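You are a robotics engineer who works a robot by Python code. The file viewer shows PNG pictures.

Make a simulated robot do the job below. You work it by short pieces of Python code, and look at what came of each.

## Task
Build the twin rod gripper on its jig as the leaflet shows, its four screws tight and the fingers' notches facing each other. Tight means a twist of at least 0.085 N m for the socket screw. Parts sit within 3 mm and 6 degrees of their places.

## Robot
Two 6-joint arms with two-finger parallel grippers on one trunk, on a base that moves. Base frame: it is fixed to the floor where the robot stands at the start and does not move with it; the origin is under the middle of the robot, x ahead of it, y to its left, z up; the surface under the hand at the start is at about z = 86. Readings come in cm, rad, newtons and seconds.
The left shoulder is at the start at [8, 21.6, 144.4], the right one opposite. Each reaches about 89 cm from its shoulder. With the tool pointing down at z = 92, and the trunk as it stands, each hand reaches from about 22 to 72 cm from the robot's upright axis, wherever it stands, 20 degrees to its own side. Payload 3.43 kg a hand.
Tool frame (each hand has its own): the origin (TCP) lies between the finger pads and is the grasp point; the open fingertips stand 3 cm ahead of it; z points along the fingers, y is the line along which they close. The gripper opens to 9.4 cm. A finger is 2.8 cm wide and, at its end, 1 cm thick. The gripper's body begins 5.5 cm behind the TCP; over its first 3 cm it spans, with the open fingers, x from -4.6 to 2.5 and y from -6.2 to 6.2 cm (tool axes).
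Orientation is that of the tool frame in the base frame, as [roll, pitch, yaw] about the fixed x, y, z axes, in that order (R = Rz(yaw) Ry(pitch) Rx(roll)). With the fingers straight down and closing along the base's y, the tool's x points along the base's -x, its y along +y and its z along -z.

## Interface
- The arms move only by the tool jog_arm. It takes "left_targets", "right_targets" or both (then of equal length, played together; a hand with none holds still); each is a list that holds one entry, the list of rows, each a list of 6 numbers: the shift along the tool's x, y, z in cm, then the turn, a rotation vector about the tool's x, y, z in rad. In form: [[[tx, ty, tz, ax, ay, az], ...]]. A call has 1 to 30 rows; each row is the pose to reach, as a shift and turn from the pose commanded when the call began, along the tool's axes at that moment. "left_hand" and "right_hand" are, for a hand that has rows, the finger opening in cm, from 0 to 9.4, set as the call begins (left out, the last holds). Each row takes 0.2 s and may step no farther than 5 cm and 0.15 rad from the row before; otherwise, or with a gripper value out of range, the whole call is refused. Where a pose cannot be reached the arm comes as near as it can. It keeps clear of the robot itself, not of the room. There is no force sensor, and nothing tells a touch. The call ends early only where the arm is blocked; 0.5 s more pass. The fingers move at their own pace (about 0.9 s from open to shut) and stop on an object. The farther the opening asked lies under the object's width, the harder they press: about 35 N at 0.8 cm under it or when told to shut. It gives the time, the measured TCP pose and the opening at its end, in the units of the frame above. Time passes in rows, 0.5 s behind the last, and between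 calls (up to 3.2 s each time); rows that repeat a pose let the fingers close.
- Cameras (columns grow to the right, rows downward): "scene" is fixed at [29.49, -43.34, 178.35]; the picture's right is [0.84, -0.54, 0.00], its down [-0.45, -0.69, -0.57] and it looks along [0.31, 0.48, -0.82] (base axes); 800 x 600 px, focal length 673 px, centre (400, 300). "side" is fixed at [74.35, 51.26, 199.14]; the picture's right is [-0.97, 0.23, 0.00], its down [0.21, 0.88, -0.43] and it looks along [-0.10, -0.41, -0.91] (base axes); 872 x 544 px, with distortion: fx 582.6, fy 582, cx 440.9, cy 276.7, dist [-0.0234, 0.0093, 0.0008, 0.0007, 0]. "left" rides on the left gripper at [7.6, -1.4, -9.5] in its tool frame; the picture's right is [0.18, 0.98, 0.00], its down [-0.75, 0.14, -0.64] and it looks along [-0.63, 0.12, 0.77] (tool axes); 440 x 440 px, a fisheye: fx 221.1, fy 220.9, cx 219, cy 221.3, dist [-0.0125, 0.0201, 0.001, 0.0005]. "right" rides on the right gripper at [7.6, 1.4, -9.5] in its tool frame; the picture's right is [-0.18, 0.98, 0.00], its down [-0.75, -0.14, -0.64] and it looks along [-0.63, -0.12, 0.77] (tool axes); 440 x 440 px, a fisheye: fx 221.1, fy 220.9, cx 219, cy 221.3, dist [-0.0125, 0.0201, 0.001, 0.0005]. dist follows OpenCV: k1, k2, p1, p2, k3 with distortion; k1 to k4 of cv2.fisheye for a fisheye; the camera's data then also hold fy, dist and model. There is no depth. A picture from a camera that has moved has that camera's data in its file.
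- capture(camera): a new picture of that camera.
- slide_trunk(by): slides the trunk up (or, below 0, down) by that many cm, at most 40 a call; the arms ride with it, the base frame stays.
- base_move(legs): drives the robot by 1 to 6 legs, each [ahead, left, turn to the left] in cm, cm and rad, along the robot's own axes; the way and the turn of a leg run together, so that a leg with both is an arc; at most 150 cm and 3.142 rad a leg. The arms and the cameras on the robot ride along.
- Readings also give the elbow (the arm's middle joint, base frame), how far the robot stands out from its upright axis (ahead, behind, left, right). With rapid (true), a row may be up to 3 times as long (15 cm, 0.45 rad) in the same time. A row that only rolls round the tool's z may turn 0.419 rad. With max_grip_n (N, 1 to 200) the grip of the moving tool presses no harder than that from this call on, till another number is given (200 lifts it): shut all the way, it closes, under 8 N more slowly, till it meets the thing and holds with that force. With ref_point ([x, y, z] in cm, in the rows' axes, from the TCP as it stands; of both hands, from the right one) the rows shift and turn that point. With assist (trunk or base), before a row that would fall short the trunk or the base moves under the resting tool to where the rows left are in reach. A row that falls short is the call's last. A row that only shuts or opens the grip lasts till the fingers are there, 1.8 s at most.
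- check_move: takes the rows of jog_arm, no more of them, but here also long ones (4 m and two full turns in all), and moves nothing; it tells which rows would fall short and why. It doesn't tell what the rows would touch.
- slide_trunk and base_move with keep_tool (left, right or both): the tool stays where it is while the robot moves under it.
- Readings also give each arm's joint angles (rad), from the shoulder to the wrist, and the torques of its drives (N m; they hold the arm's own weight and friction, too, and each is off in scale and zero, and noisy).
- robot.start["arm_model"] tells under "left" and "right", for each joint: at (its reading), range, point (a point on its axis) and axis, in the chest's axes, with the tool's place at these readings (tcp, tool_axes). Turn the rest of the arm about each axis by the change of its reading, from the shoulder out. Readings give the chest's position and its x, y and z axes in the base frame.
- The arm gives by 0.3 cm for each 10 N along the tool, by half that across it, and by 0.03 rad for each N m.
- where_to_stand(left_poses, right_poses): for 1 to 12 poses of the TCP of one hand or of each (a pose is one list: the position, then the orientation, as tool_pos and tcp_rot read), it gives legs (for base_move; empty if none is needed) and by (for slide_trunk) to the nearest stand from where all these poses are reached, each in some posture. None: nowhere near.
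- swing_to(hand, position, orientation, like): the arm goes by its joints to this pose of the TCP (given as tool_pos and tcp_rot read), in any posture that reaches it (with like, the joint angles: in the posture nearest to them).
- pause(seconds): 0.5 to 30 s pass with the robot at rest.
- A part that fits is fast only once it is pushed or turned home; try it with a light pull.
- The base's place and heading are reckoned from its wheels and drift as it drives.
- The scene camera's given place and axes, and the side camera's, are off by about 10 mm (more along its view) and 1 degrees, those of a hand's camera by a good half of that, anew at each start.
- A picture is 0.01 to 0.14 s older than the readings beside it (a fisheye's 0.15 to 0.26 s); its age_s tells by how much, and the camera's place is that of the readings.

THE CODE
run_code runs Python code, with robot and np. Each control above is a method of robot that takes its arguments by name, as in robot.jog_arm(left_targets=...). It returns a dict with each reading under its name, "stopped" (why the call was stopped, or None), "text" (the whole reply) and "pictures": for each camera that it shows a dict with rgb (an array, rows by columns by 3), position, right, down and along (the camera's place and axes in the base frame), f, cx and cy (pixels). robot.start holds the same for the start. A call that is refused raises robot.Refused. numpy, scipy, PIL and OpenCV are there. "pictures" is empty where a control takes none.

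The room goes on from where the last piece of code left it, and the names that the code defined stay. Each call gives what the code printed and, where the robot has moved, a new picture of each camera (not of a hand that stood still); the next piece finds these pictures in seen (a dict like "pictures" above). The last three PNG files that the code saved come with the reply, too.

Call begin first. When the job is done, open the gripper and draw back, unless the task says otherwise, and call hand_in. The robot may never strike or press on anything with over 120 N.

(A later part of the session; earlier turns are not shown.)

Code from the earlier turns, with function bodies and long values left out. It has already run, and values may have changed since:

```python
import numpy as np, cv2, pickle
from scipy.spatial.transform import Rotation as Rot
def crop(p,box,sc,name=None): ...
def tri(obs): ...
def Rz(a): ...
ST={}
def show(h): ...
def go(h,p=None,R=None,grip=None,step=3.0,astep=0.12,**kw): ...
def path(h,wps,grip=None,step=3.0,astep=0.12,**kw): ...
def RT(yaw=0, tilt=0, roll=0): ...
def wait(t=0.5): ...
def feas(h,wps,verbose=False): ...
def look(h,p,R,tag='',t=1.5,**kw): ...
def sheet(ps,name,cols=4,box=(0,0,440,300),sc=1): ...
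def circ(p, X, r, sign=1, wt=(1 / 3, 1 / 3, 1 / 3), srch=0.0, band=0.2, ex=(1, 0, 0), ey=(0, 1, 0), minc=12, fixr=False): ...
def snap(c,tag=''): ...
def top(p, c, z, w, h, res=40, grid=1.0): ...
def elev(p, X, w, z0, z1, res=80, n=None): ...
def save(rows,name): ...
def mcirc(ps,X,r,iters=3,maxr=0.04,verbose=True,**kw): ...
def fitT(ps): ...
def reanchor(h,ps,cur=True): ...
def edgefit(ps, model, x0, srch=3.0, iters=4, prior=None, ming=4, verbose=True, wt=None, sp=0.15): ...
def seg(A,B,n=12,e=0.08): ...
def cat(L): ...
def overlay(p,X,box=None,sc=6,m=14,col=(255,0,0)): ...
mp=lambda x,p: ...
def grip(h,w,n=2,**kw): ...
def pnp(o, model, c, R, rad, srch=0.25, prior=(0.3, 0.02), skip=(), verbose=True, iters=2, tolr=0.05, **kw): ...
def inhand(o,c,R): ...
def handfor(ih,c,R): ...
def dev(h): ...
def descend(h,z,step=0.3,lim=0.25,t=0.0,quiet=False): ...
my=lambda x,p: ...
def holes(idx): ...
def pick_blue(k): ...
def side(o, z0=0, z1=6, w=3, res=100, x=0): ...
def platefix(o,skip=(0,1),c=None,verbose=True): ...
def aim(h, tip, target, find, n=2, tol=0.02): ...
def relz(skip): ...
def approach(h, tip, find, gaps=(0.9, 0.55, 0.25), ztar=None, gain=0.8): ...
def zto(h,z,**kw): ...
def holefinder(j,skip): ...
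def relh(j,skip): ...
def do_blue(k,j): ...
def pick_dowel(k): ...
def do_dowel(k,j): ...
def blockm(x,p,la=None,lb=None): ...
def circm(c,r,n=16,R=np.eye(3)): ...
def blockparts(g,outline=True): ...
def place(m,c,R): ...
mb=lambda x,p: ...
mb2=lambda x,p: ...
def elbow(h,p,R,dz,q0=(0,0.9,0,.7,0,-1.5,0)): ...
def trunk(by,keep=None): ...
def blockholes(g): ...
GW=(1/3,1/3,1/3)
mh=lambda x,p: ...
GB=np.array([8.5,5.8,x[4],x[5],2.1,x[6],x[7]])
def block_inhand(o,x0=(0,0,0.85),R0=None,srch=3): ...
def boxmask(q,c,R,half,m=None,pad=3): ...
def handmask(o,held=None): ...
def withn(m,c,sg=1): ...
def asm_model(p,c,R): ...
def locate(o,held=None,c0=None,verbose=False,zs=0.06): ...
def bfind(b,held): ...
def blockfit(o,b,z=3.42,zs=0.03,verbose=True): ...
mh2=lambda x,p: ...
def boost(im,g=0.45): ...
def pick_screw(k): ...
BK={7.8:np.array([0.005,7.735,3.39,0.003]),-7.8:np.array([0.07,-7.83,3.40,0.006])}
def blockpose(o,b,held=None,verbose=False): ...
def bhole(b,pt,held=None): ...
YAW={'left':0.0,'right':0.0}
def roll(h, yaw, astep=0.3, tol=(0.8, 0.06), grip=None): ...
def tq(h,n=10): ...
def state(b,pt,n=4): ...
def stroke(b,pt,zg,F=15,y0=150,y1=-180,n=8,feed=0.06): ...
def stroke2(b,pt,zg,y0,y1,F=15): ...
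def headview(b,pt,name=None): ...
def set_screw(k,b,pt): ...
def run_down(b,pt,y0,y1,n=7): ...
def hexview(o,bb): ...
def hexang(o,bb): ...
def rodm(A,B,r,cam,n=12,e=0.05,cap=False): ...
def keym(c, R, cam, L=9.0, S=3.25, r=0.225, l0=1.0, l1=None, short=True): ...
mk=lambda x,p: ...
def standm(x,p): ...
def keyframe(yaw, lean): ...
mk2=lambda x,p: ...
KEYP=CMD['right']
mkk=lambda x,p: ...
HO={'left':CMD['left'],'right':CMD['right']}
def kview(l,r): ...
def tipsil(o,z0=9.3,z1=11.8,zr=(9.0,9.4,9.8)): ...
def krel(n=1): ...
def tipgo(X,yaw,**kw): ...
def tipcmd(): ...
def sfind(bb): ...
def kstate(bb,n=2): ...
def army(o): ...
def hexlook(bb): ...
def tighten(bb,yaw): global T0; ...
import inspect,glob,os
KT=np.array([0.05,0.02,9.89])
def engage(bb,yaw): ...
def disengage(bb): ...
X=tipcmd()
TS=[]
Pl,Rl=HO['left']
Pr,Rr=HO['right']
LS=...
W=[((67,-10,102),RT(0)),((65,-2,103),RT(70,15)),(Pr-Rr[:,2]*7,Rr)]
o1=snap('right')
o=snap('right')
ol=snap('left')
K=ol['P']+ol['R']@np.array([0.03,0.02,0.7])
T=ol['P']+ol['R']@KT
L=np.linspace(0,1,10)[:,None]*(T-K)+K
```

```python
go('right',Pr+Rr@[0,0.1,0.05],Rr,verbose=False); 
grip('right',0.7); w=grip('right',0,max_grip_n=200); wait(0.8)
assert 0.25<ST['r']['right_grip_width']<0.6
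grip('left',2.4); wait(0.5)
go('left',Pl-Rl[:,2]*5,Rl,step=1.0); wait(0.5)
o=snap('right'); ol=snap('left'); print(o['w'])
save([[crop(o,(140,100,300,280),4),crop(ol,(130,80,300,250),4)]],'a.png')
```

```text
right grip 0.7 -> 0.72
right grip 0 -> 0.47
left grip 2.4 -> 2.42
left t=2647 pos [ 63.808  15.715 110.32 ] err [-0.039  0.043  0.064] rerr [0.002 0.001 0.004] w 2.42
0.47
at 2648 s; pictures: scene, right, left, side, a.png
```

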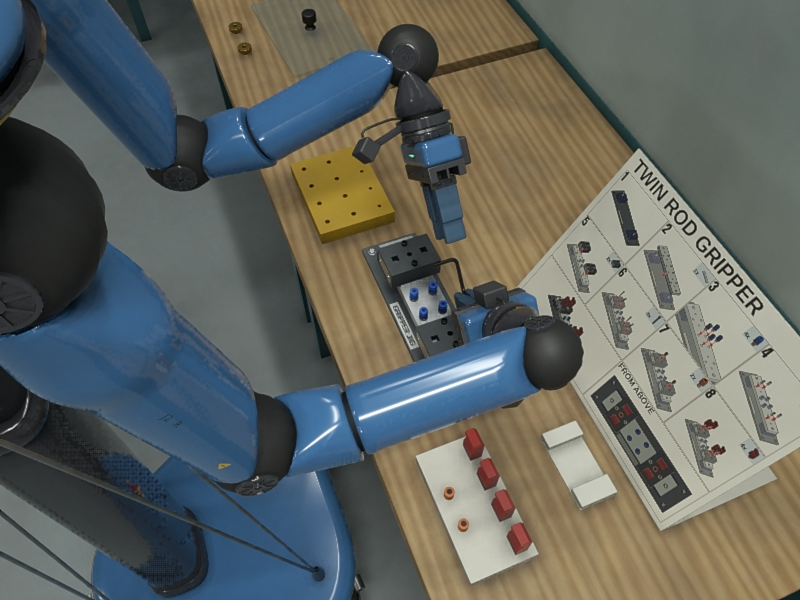

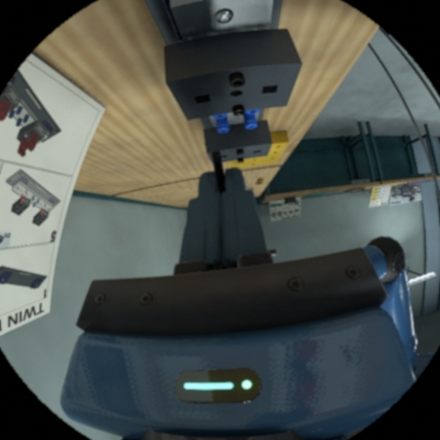

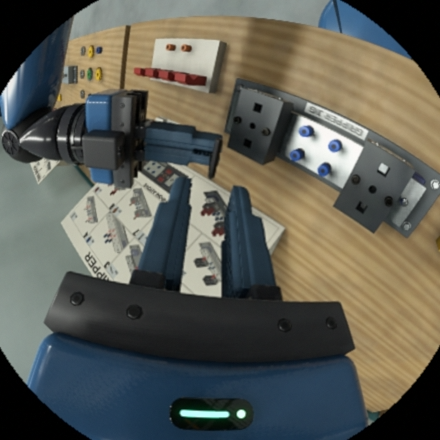

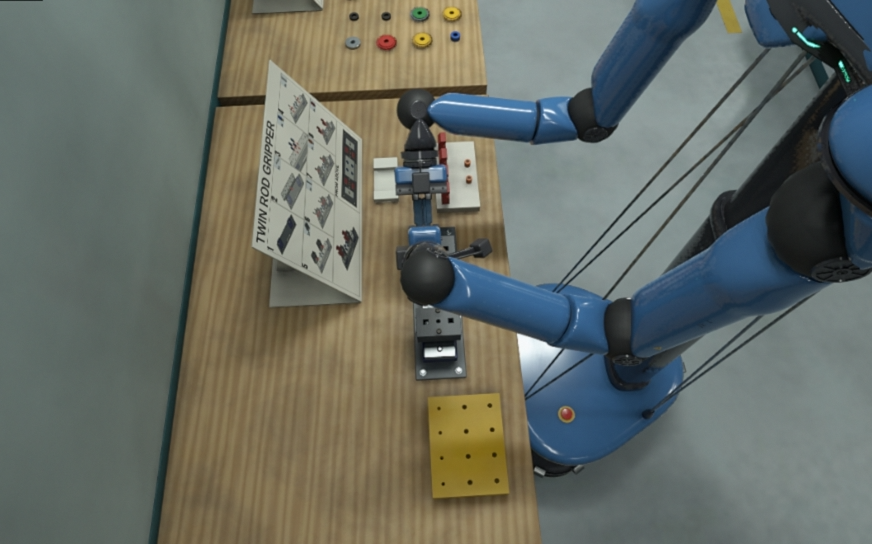

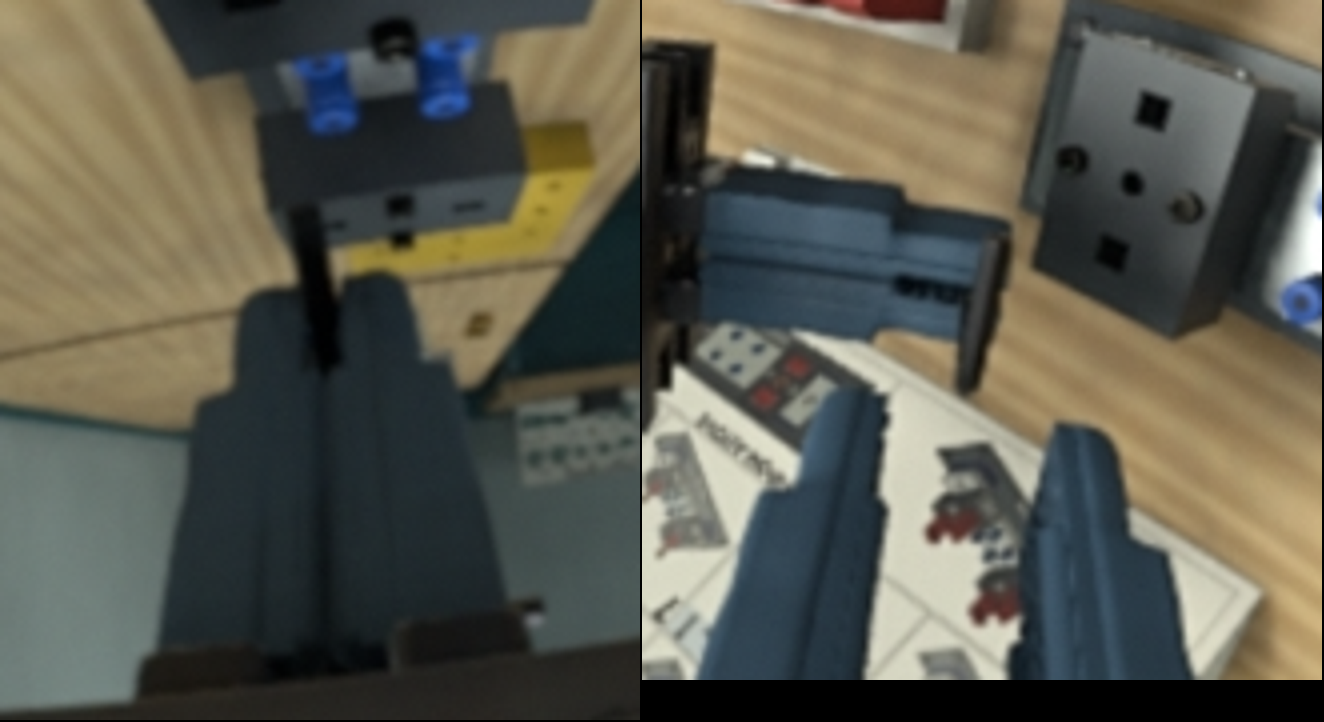

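```python
W=[((64,24,108),Rl),((64,34,103.5),RT(0))]
assert feas('left',W,True); path('left',W,grip=5); YAW['left']=0
Rk=KEYP[1]
W=[((65,-2,103),RT(70,15)),((67,-10,102),RT(0)),((70.89,-13.2,98),Rk),((70.89,-13.2,93),Rk)]
assert feas('right',W,True); path('right',W,step=2); wait(1.0); o=snap('right'); print(o['w'])
save([[crop(o,(100,60,340,280),3),top(TS[-1],(71.5,-14.3),87.7,13,9,50),top(o,(71.5,-14.3),87.7,13,9,50)]],'a.png')
```

```text
feas 0.0 [-0.07   0.14   0.     1.825  0.    -1.965  0.067]
left t=2650 pos [ 63.886  34.112 103.43 ] err [-0.114  0.112 -0.07 ] rerr [-0.002  0.001 -0.002] w 5.02
feas 0.0 [ 0.147  0.318  0.     1.249 -0.    -1.567  1.43 ]
right t=2658 pos [ 70.871 -13.293  93.04 ] err [-0.019 -0.093  0.04 ] rerr [0.001 0.002 0.004] w 0.47
0.47
at 2659 s; pictures: scene, right, left, side
```

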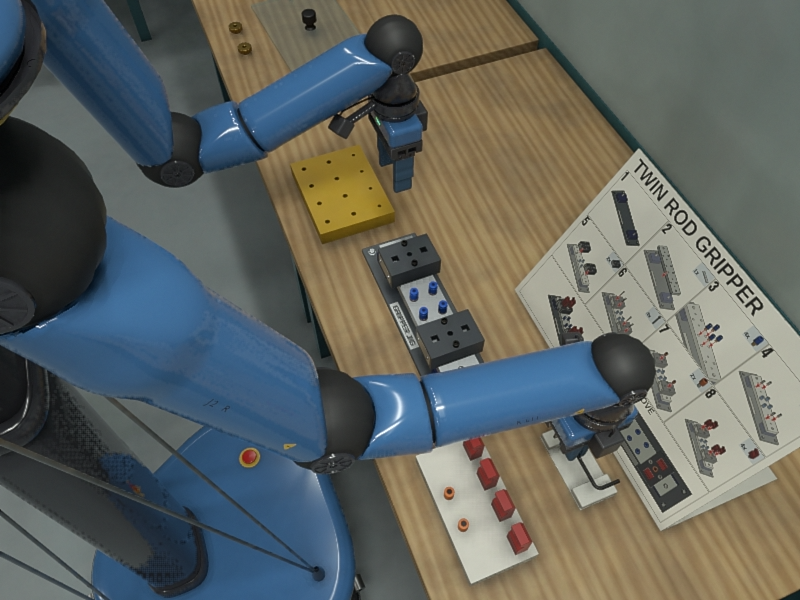

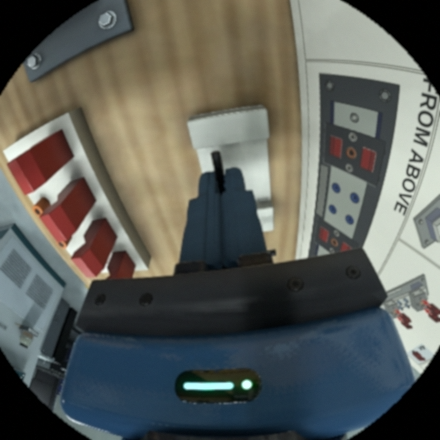

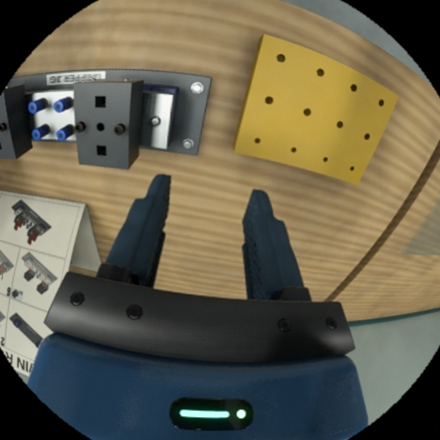

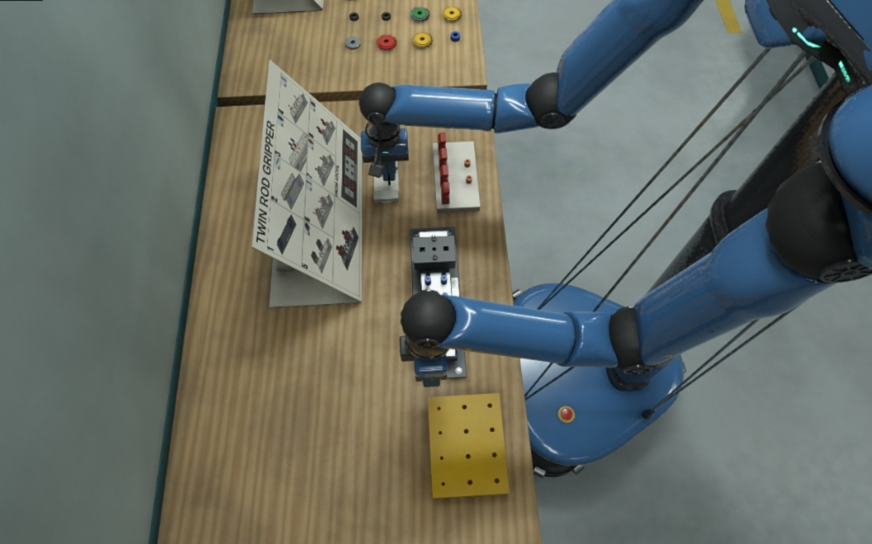

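View /workdir/runs/start0/a.png

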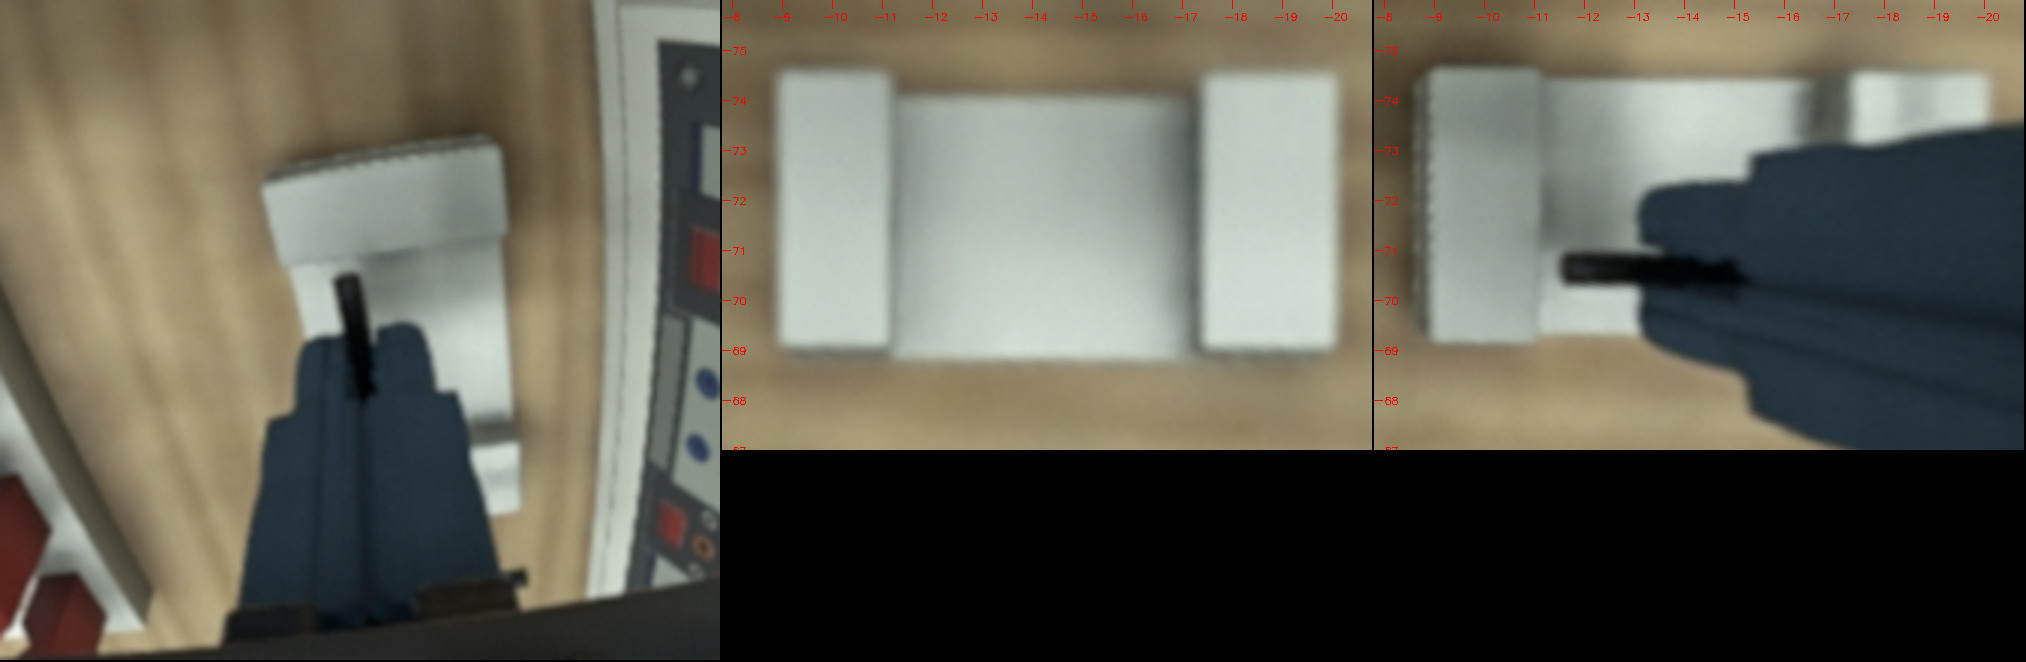

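```python
zto('right',90.7,step=0.8); descend('right',90.05,step=0.15,lim=0.2)
o=snap('right')
grip('right',1.0); grip('right',2.0); wait(0.5); o1=snap('right')
zto('right',97,step=1.0); wait(1.0); o2=snap('right')
save([[crop(k,(120,80,320,280),3) for k in (o,o1,o2)]],'b.png')
```

```text
z 90.55 [-0.057 -0.045  0.027] [0.113 0.198 0.44 ] [14.42  6.36 -0.1 ]
z 90.40 [-0.068 -0.005 -0.077] [0.095 0.193 0.323] [14.07  6.83 -0.08]
z 90.25 [ 0.012 -0.049 -0.119] [0.176 0.135 0.455] [14.6   6.41 -0.07]
z 90.10 [-0.005 -0.019  0.128] [0.086 0.097 0.393] [13.58  6.53 -0.07]
z 90.05 [-0.024 -0.031  0.073] [0.024 0.184 0.383] [13.96  6.34 -0.08]
right grip 1.0 -> 1.03
right grip 2.0 -> 2.05
at 2668 s; pictures: scene, right, side, b.png
```

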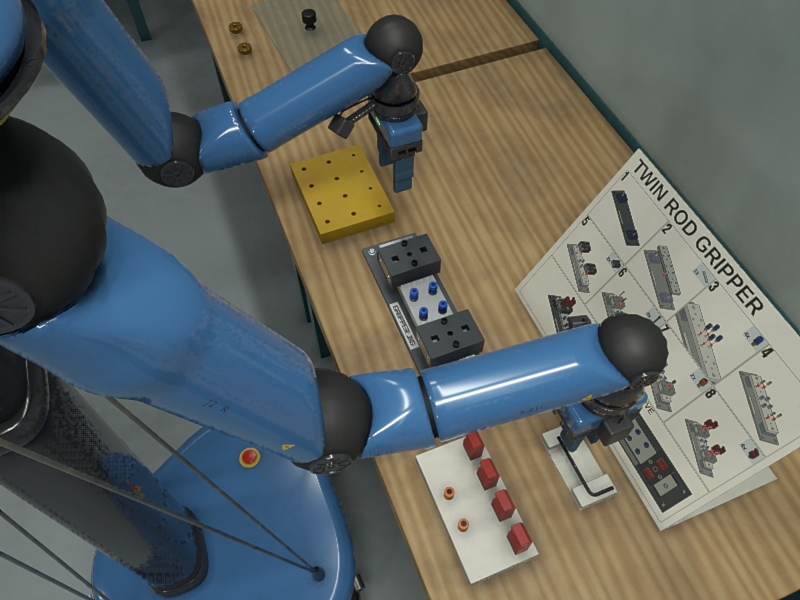

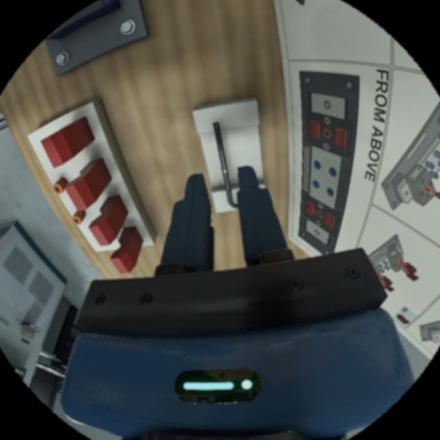

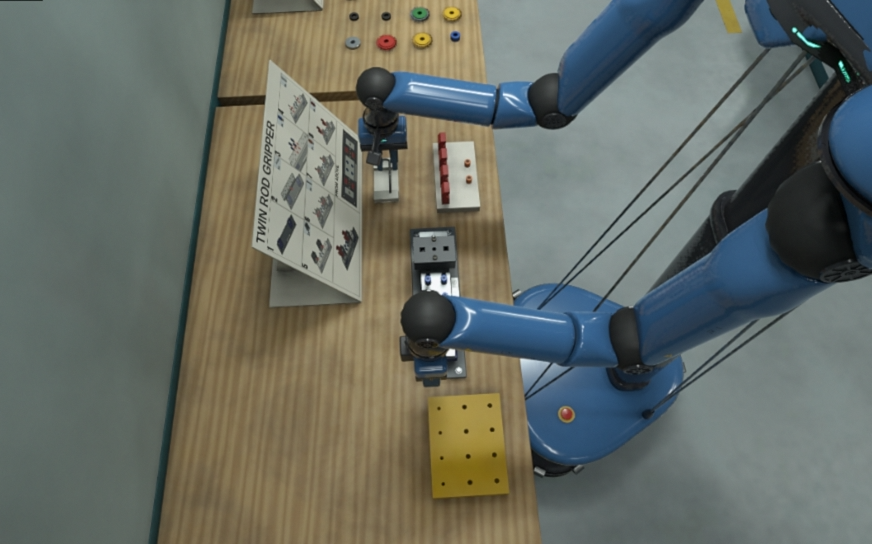

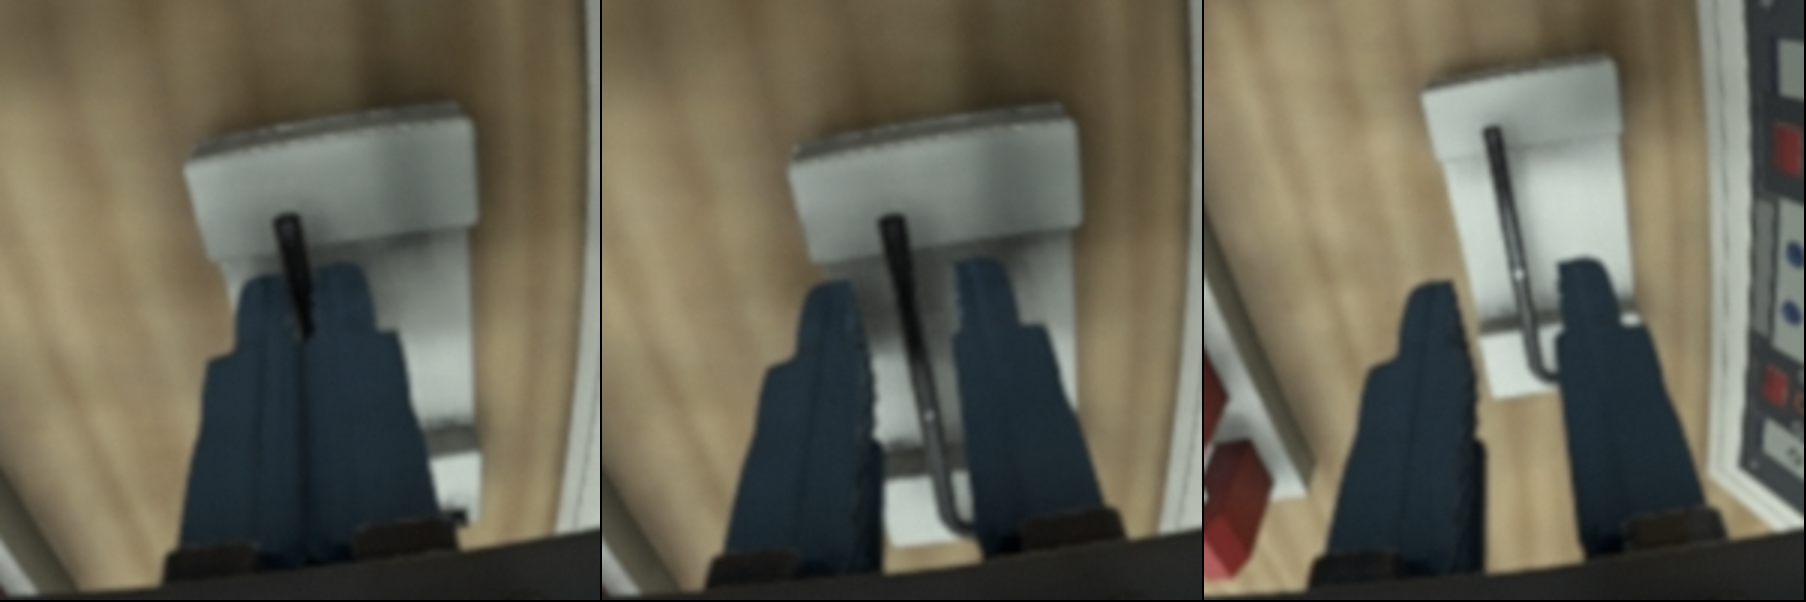

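```python
go('right',(68,-14,100),RT(-45),grip=7,verbose=False)
TS2=[]
for p,R in [((60,-15.5,98),RT(0)),((57,-21,98),RT(0)),((57,-11,98),RT(0)),((53,-16,97),RT(0,10)),((54,-22,97.5),RT(30,15)),((54,-9,97.5),RT(-30,15)),((56,-8,98),RT(-90,10)),((56,-22,98),RT(90,10))]:
    if len(TS2)==7: go('right',(56,-15,99),RT(0),verbose=False)
    o=look('right',p,R,'tray')
    if o: TS2.append(o)
reanchor('right',TS2)
sheet(TS2,'c.png',4,(40,0,400,280),1.4)
```

```text
anchor: turn [0.264 0.29  0.118] shift [ 0.018 -0.012 -0.02 ] scatter [0.067 0.087 0.077 0.229 0.205 0.208]
at 2699 s; pictures: scene, right, side
```

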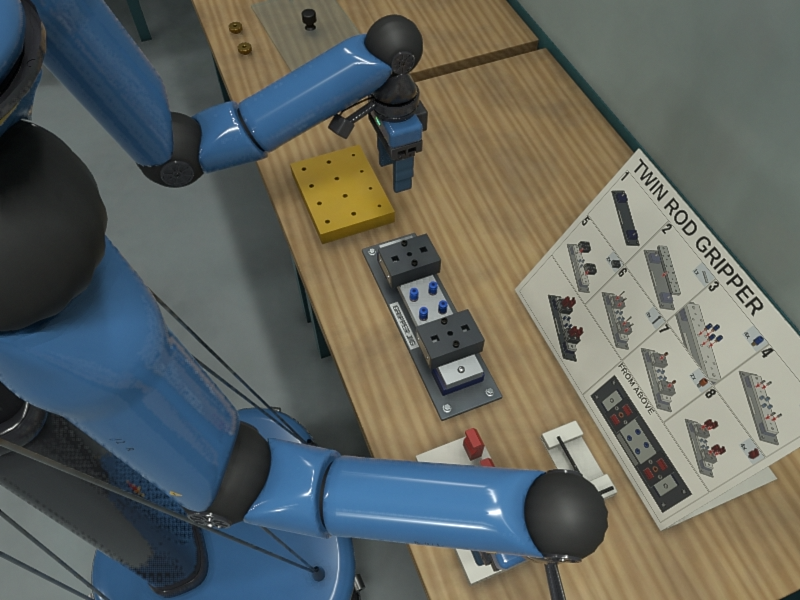

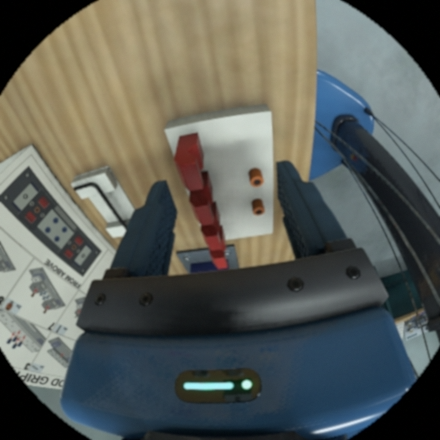

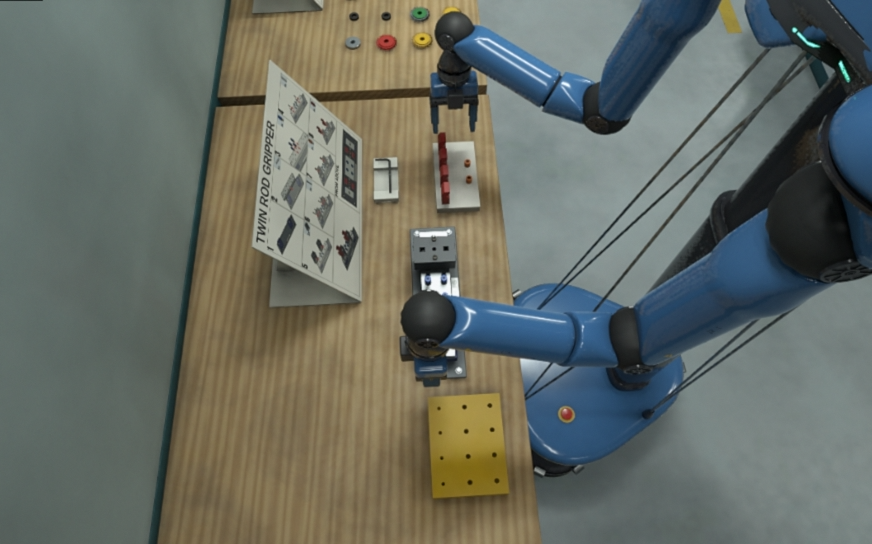

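View /workdir/runs/start0/c.png

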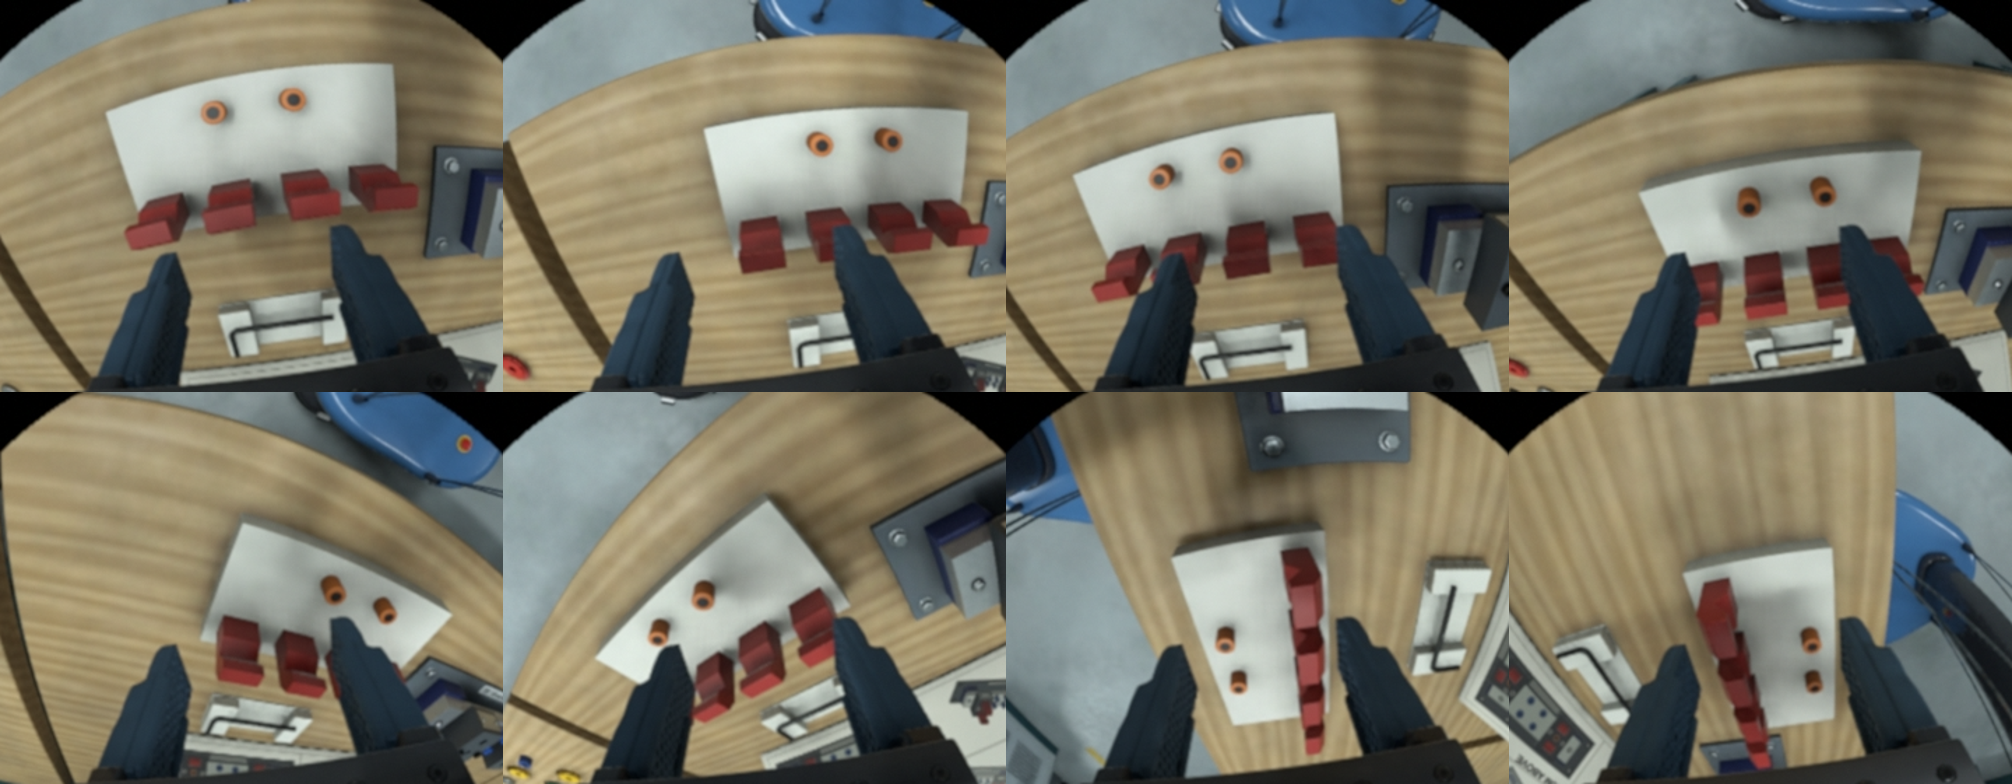

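```python
def uvc(k,x,y): return np.array([40+(x-(k%4)*504)/1.4,(y-(k//4)*392)/1.4])
O1,e=tri([(TS2[0],uvc(0,214,112)),(TS2[1],uvc(1,822,146)),(TS2[2],uvc(2,1160,179)),(TS2[3],uvc(3,1749,208))]); print(O1,e)
O2,e=tri([(TS2[0],uvc(0,294,100)),(TS2[1],uvc(1,892,141)),(TS2[2],uvc(2,1231,163)),(TS2[3],uvc(3,1825,198))]); print(O2,e)
OW=(1,0,0)
O1=mcirc(TS2[:6],O1,0.35,wt=OW,maxr=0.05); O2=mcirc(TS2[:6],O2,0.35,wt=OW,maxr=0.05)
save([[top(TS2[0],O1,O1[2],3,3,120),top(TS2[0],O2,O2[2],3,3,120),elev(TS2[3],O1,3,O1[2]-3,O1[2]+1,100),elev(TS2[3],O2,3,O1[2]-3,O1[2]+1,100),elev(TS2[6],O2,3,O1[2]-3,O1[2]+1,100)]],'a.png')
```

```text
[ 53.101 -16.608  89.517] [1.48, 0.54, 0.2, 1.99]
[ 53.155 -12.157  89.535] [1.52, 0.9, 0.38, 1.72]
[ 53.069 -16.557  89.594] r 0.341 px [0.51, 0.63, 0.58, 0.46, 0.21, 0.46]
[ 53.089 -12.064  89.592] r 0.34 px [0.5, 0.5, 0.58, 0.54, 0.29, 0.33]
at 2699 s; pictures: a.png
```

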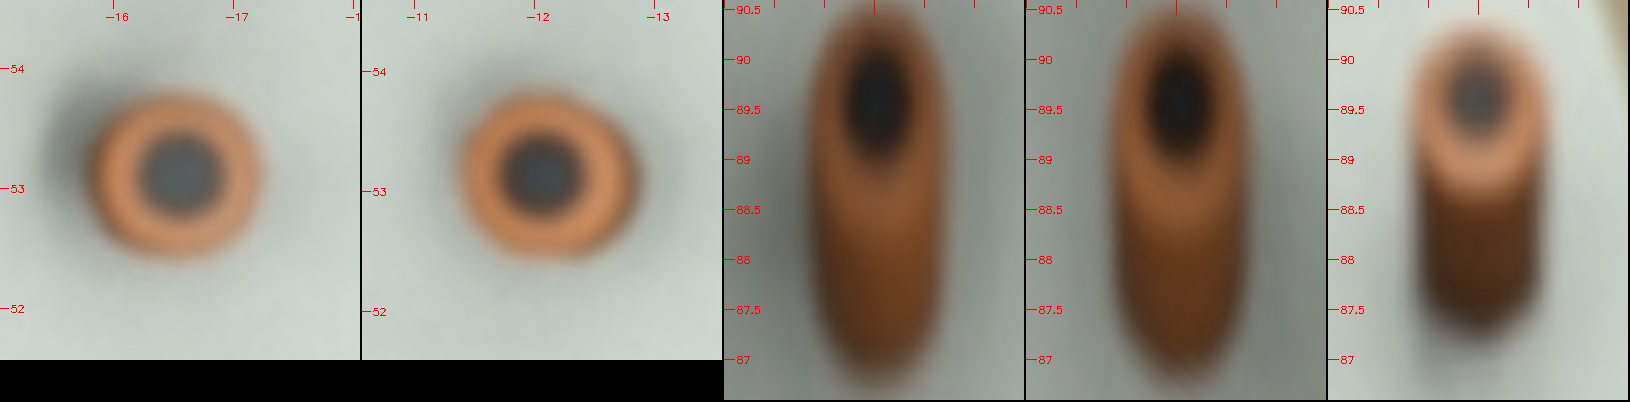

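```python
C1,e=tri([(TS2[0],uvc(0,106,114)),(TS2[1],uvc(1,704,129)),(TS2[2],uvc(2,1074,175)),(TS2[3],uvc(3,1640,192))]); print(C1,e)
C2,e=tri([(TS2[0],uvc(0,392,65)),(TS2[1],uvc(1,968,112)),(TS2[2],uvc(2,1335,113)),(TS2[3],uvc(3,1921,152))]); print(C2,e)
for o in TS2+TS: handmask(o)
f=lambda x,p: cat([seg(x[:3]+Rz(x[3])@[0,-x[4]/2,0],x[:3]+Rz(x[3])@[0,x[4]/2,0],20)]+[seg(x[:3]+Rz(x[3])@[0,s*x[4]/2,0],x[:3]+Rz(x[3])@[6,s*x[4]/2,0],8) for s in(1,-1)])
xt=edgefit(TS2[:3]+TS[2:4],f,[*((C1+C2)/2),0,C2[1]-C1[1]],wt=(0,0,1),srch=3)
save([[boost(crop(TS2[k],b,5),0.6) for k,b in ((6,(215,100,295,270)),(7,(160,120,240,280)),(4,(180,150,290,230)))],[boost(crop(TS2[5],(160,130,290,250),5),0.6),boost(crop(TS2[0],(110,100,350,190),5),0.6)]],'a.png')
```

```text
[ 51.127 -23.385  87.851] [1.12, 1.19, 0.29, 0.97]
[51.24  -5.455 88.071] [0.87, 0.53, 0.44, 1.51]
fit [ 51.105 -14.298  88.151  -0.005  17.913] n 180 mad 0.139 in 0.76
at 2699 s; pictures: a.png
```

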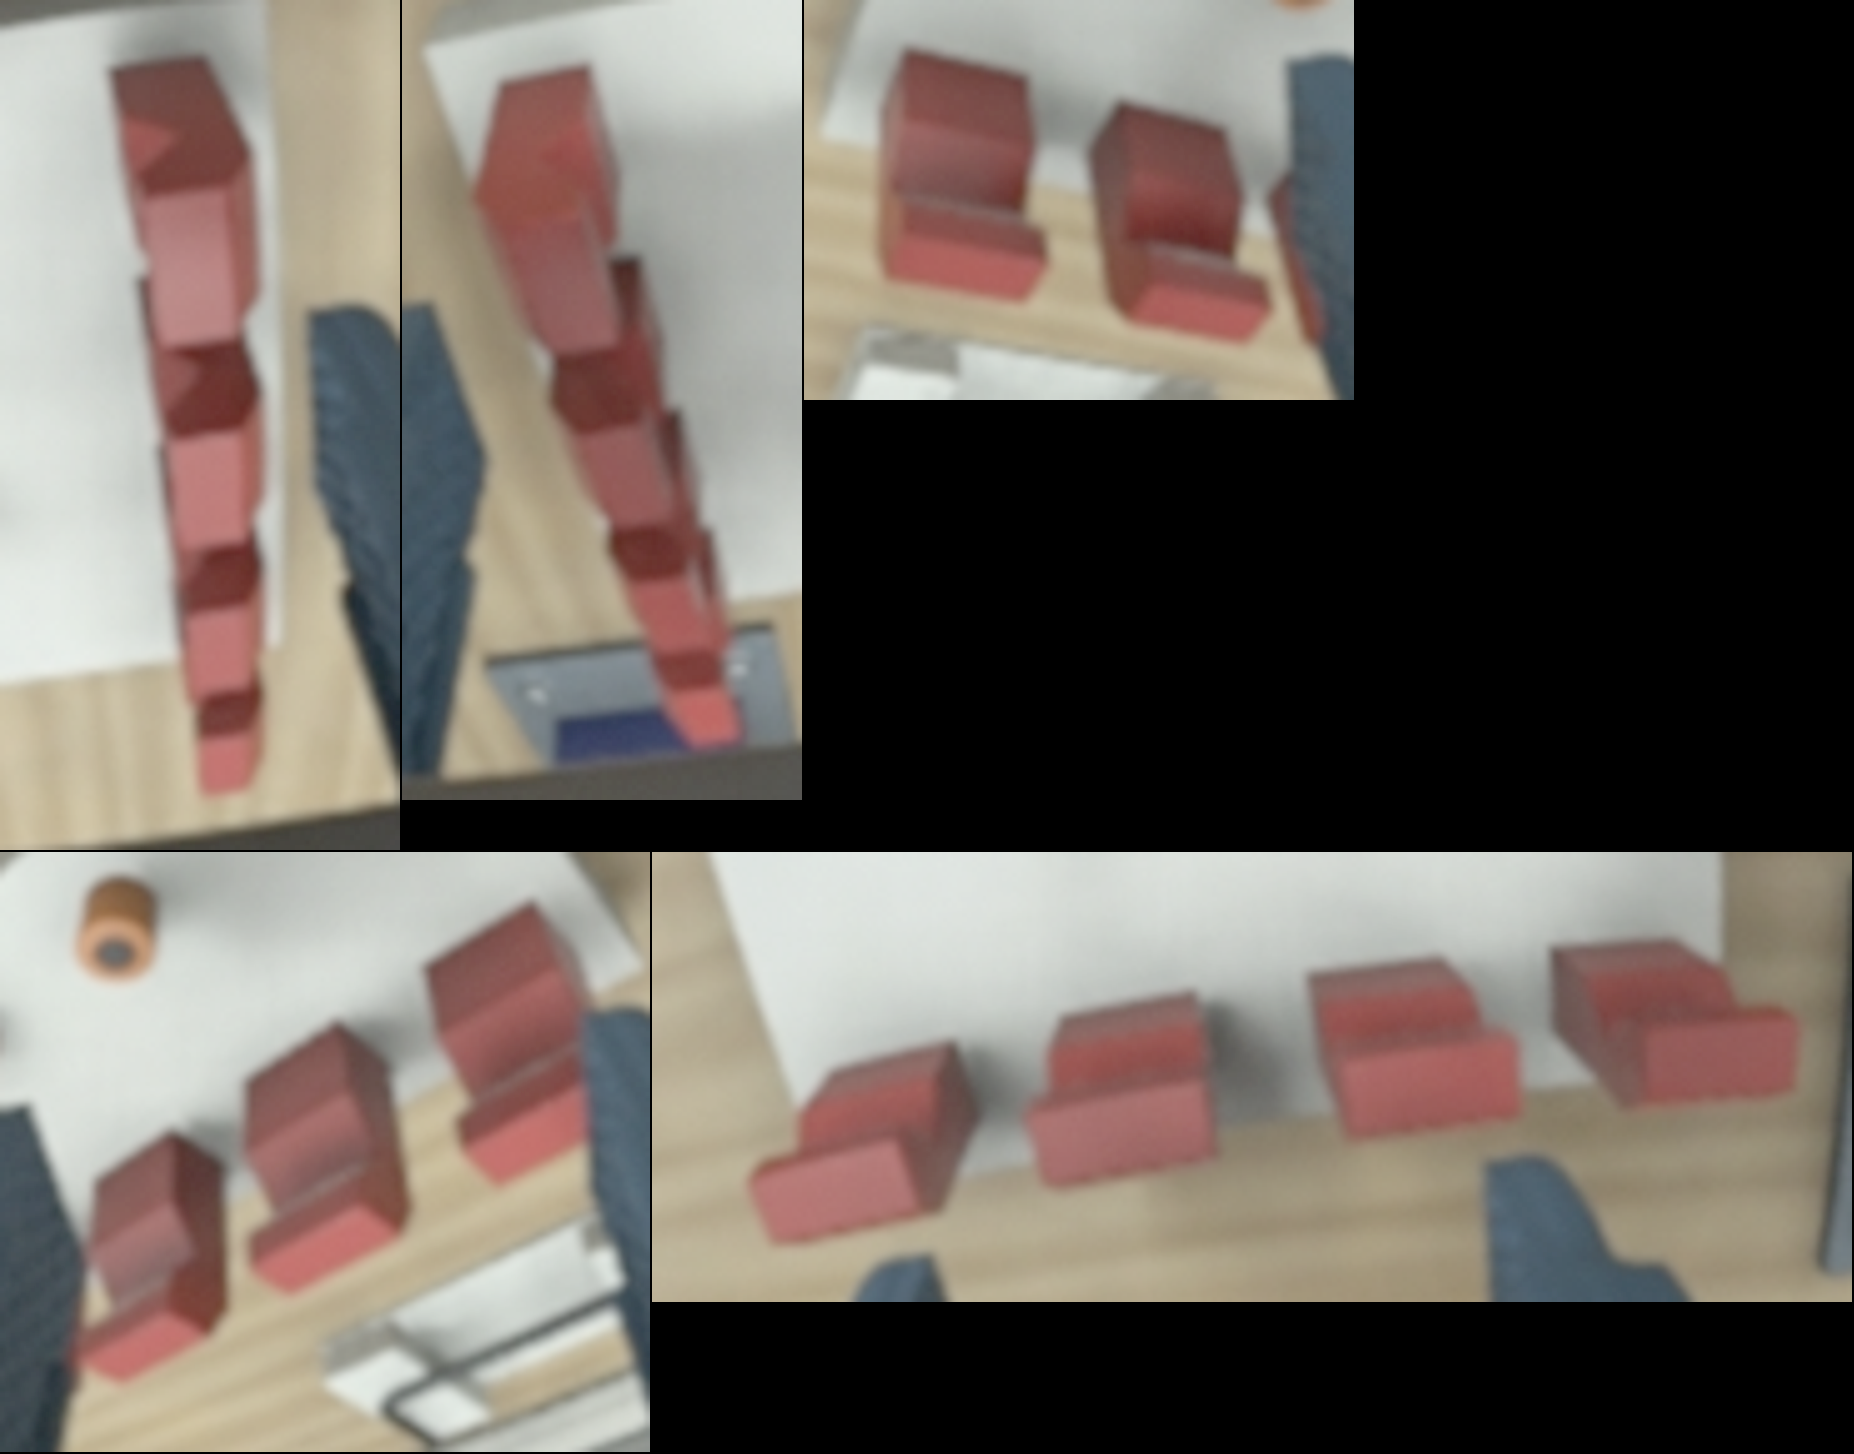

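```python
print(BK,ST['filled'],GW,ST.get('occ'))
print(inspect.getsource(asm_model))
go('right',(58,-10,102),RT(0),verbose=False,grip=5)
go('left',(64,42,103),RT(0),verbose=False)
AS=[]
PC=np.array([61.93,15.68,90.6])
for p,R in [((62,3,101),RT(-90)),((62,16,101),RT(-90)),((66,22,101),RT(0)),((66,7,101),RT(0))]:
    o=look('right',p,R,'asm')
    if o:
        AS.append(o); c,Rp=locate(o,verbose=True,zs=0.15)
        for b in BK:
            cb,Rb=blockpose(o,b,verbose=True); print(b,cb,Rot.from_matrix(Rb).as_rotvec())
fitT(AS)
save([[overlay(o,place(blockholes(GB),*blockpose(o,b))[0],None,5,25) for o,b in zip(AS,'RLLR')]],'a.png')
```

```text
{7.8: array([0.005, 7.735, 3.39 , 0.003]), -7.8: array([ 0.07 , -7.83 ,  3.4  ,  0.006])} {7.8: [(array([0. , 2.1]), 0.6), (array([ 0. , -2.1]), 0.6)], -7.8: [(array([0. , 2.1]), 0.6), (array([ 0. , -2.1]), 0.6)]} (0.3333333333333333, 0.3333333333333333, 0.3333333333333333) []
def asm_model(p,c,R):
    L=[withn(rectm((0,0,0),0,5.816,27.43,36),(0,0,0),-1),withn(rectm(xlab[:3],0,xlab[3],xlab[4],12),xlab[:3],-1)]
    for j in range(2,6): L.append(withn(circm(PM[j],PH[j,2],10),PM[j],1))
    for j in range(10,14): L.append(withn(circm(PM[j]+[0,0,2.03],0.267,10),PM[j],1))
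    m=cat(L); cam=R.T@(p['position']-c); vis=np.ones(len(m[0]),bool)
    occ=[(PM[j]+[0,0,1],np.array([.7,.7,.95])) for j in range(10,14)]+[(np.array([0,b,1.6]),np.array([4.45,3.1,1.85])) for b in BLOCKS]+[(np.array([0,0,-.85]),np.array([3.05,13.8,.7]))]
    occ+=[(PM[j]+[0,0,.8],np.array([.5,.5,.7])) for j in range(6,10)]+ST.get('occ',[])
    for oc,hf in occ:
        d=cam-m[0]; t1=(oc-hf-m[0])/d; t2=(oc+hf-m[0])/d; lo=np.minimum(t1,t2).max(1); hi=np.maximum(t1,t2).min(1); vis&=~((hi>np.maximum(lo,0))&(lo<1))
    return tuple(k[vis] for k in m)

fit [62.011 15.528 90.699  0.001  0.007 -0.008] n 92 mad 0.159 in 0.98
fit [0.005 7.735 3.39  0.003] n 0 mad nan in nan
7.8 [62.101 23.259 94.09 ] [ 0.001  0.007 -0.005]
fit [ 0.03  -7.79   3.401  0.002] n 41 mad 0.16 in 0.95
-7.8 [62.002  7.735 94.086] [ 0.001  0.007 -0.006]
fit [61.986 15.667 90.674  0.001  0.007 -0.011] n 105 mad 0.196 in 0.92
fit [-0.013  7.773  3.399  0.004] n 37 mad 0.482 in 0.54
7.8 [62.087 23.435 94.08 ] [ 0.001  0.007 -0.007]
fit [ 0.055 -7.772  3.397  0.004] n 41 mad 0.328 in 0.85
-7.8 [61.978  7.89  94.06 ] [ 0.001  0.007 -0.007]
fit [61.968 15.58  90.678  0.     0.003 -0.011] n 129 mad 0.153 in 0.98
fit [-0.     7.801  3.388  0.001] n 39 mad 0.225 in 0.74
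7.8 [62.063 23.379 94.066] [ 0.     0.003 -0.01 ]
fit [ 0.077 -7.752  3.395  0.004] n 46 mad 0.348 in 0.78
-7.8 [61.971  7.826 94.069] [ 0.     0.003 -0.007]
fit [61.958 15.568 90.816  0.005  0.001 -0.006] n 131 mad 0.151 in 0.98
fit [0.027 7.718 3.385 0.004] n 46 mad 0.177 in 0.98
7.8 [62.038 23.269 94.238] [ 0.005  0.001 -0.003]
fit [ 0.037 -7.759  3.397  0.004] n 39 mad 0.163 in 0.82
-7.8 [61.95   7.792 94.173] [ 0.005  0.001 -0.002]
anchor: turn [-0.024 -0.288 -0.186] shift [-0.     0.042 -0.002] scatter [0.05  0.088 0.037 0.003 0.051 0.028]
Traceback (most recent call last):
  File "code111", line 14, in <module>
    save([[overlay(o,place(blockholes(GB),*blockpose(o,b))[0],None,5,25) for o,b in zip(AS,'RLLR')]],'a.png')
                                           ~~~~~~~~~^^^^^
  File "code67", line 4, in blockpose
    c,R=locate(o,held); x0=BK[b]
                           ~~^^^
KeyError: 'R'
at 2719 s; pictures: scene, right, left, side
```

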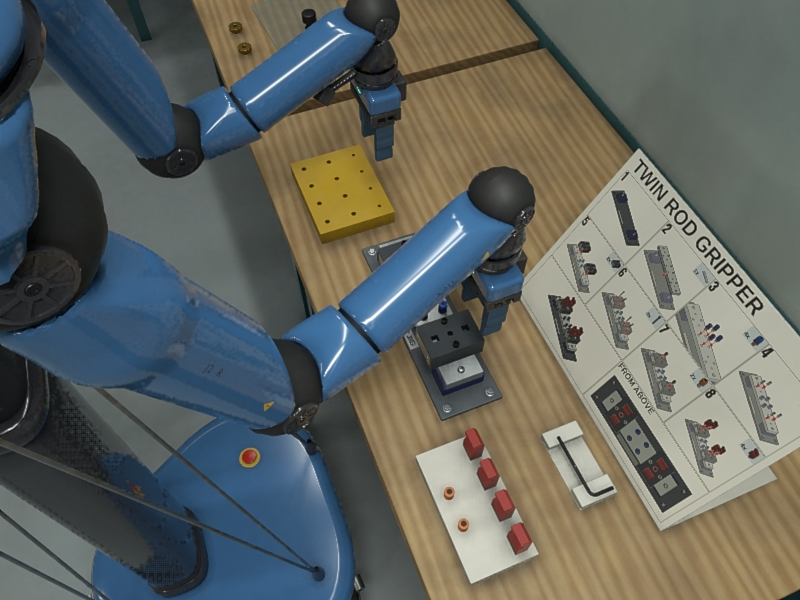

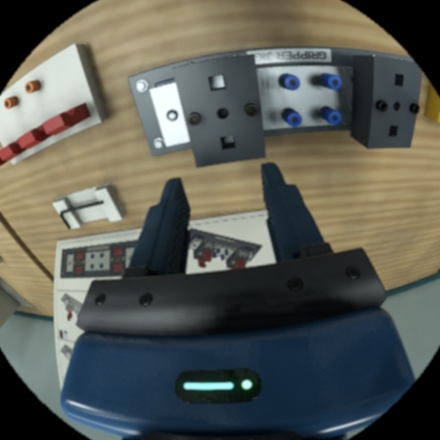

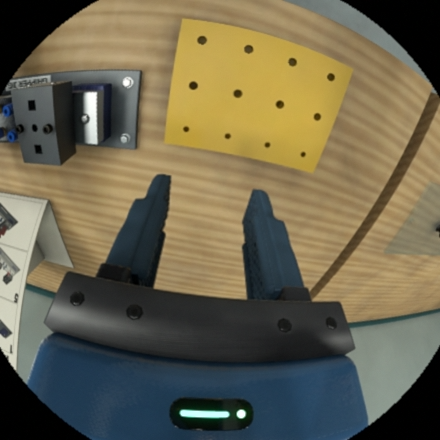

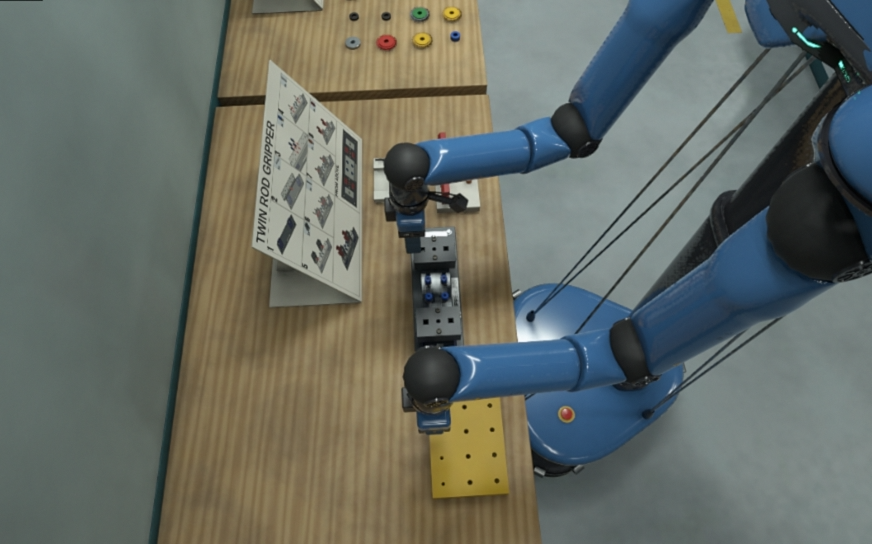

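```python
PCL,PYAWL=np.array([61.90,15.69,90.52]),-0.002
reanchor('right',AS+[]) 
PC=np.array([61.98,15.6,90.69]); PYAW=-0.009
BK[7.8]=np.array([0.005,7.765,3.39,0.003]); BK[-7.8]=np.array([0.05,-7.77,3.4,0.004])
for o in AS:
    c,Rp=locate(o,verbose=True,zs=0.15)
save([[overlay(o,place(blockholes(GB),*blockpose(o,b))[0],None,5,25) for o,b in zip(AS,(-7.8,7.8,7.8,-7.8))]],'a.png')
h='right'
path(h,[((60,-4,101),RT(-45)),((53.09,-12.06,98),RT(-90))],grip=2.8); YAW[h]=-90
def ofind(X0):
    def f(o):
        r=circ(o,X0,0.34,wt=OW,srch=0.3); print('  bore',r[0],round(r[1],3),round(r[2],3),r[3]); return r[0]
    return f
for z in (96,94,93.2):
    zto(h,z,step=1.5); wait(1.0); o=snap(h); X=ofind(O2)(o); print(o['P'])
save([[crop(o,(140,100,300,260),4)]],'b.png')
```

```text
anchor: turn [-0.024 -0.288 -0.186] shift [-0.     0.042 -0.002] scatter [0.05  0.088 0.037 0.003 0.051 0.028]
fit [62.028 15.561 90.689  0.001  0.005 -0.009] n 92 mad 0.161 in 0.98
fit [62.01  15.7   90.666  0.001  0.006 -0.012] n 107 mad 0.202 in 0.93
fit [61.995 15.611 90.67   0.     0.002 -0.012] n 129 mad 0.151 in 0.98
fit [61.977 15.6   90.804  0.004  0.001 -0.008] n 131 mad 0.127 in 0.98
right t=2722 pos [ 53.079 -12.206  98.13 ] err [-0.011 -0.146  0.13 ] rerr [-0.001  0.006 -0.   ] w 2.83
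  bore [ 53.078 -12.001  89.592] 0.349 0.008 1.0
[ 53.088 -12.054  96.025]
  bore [ 53.112 -11.978  89.592] 0.351 0.011 1.0
[ 53.093 -12.089  94.064]
  bore [ 53.075 -11.968  89.592] 0.36 0.043 1.0
[ 53.092 -12.077  93.252]
at 2728 s; pictures: scene, right, side, b.png
```

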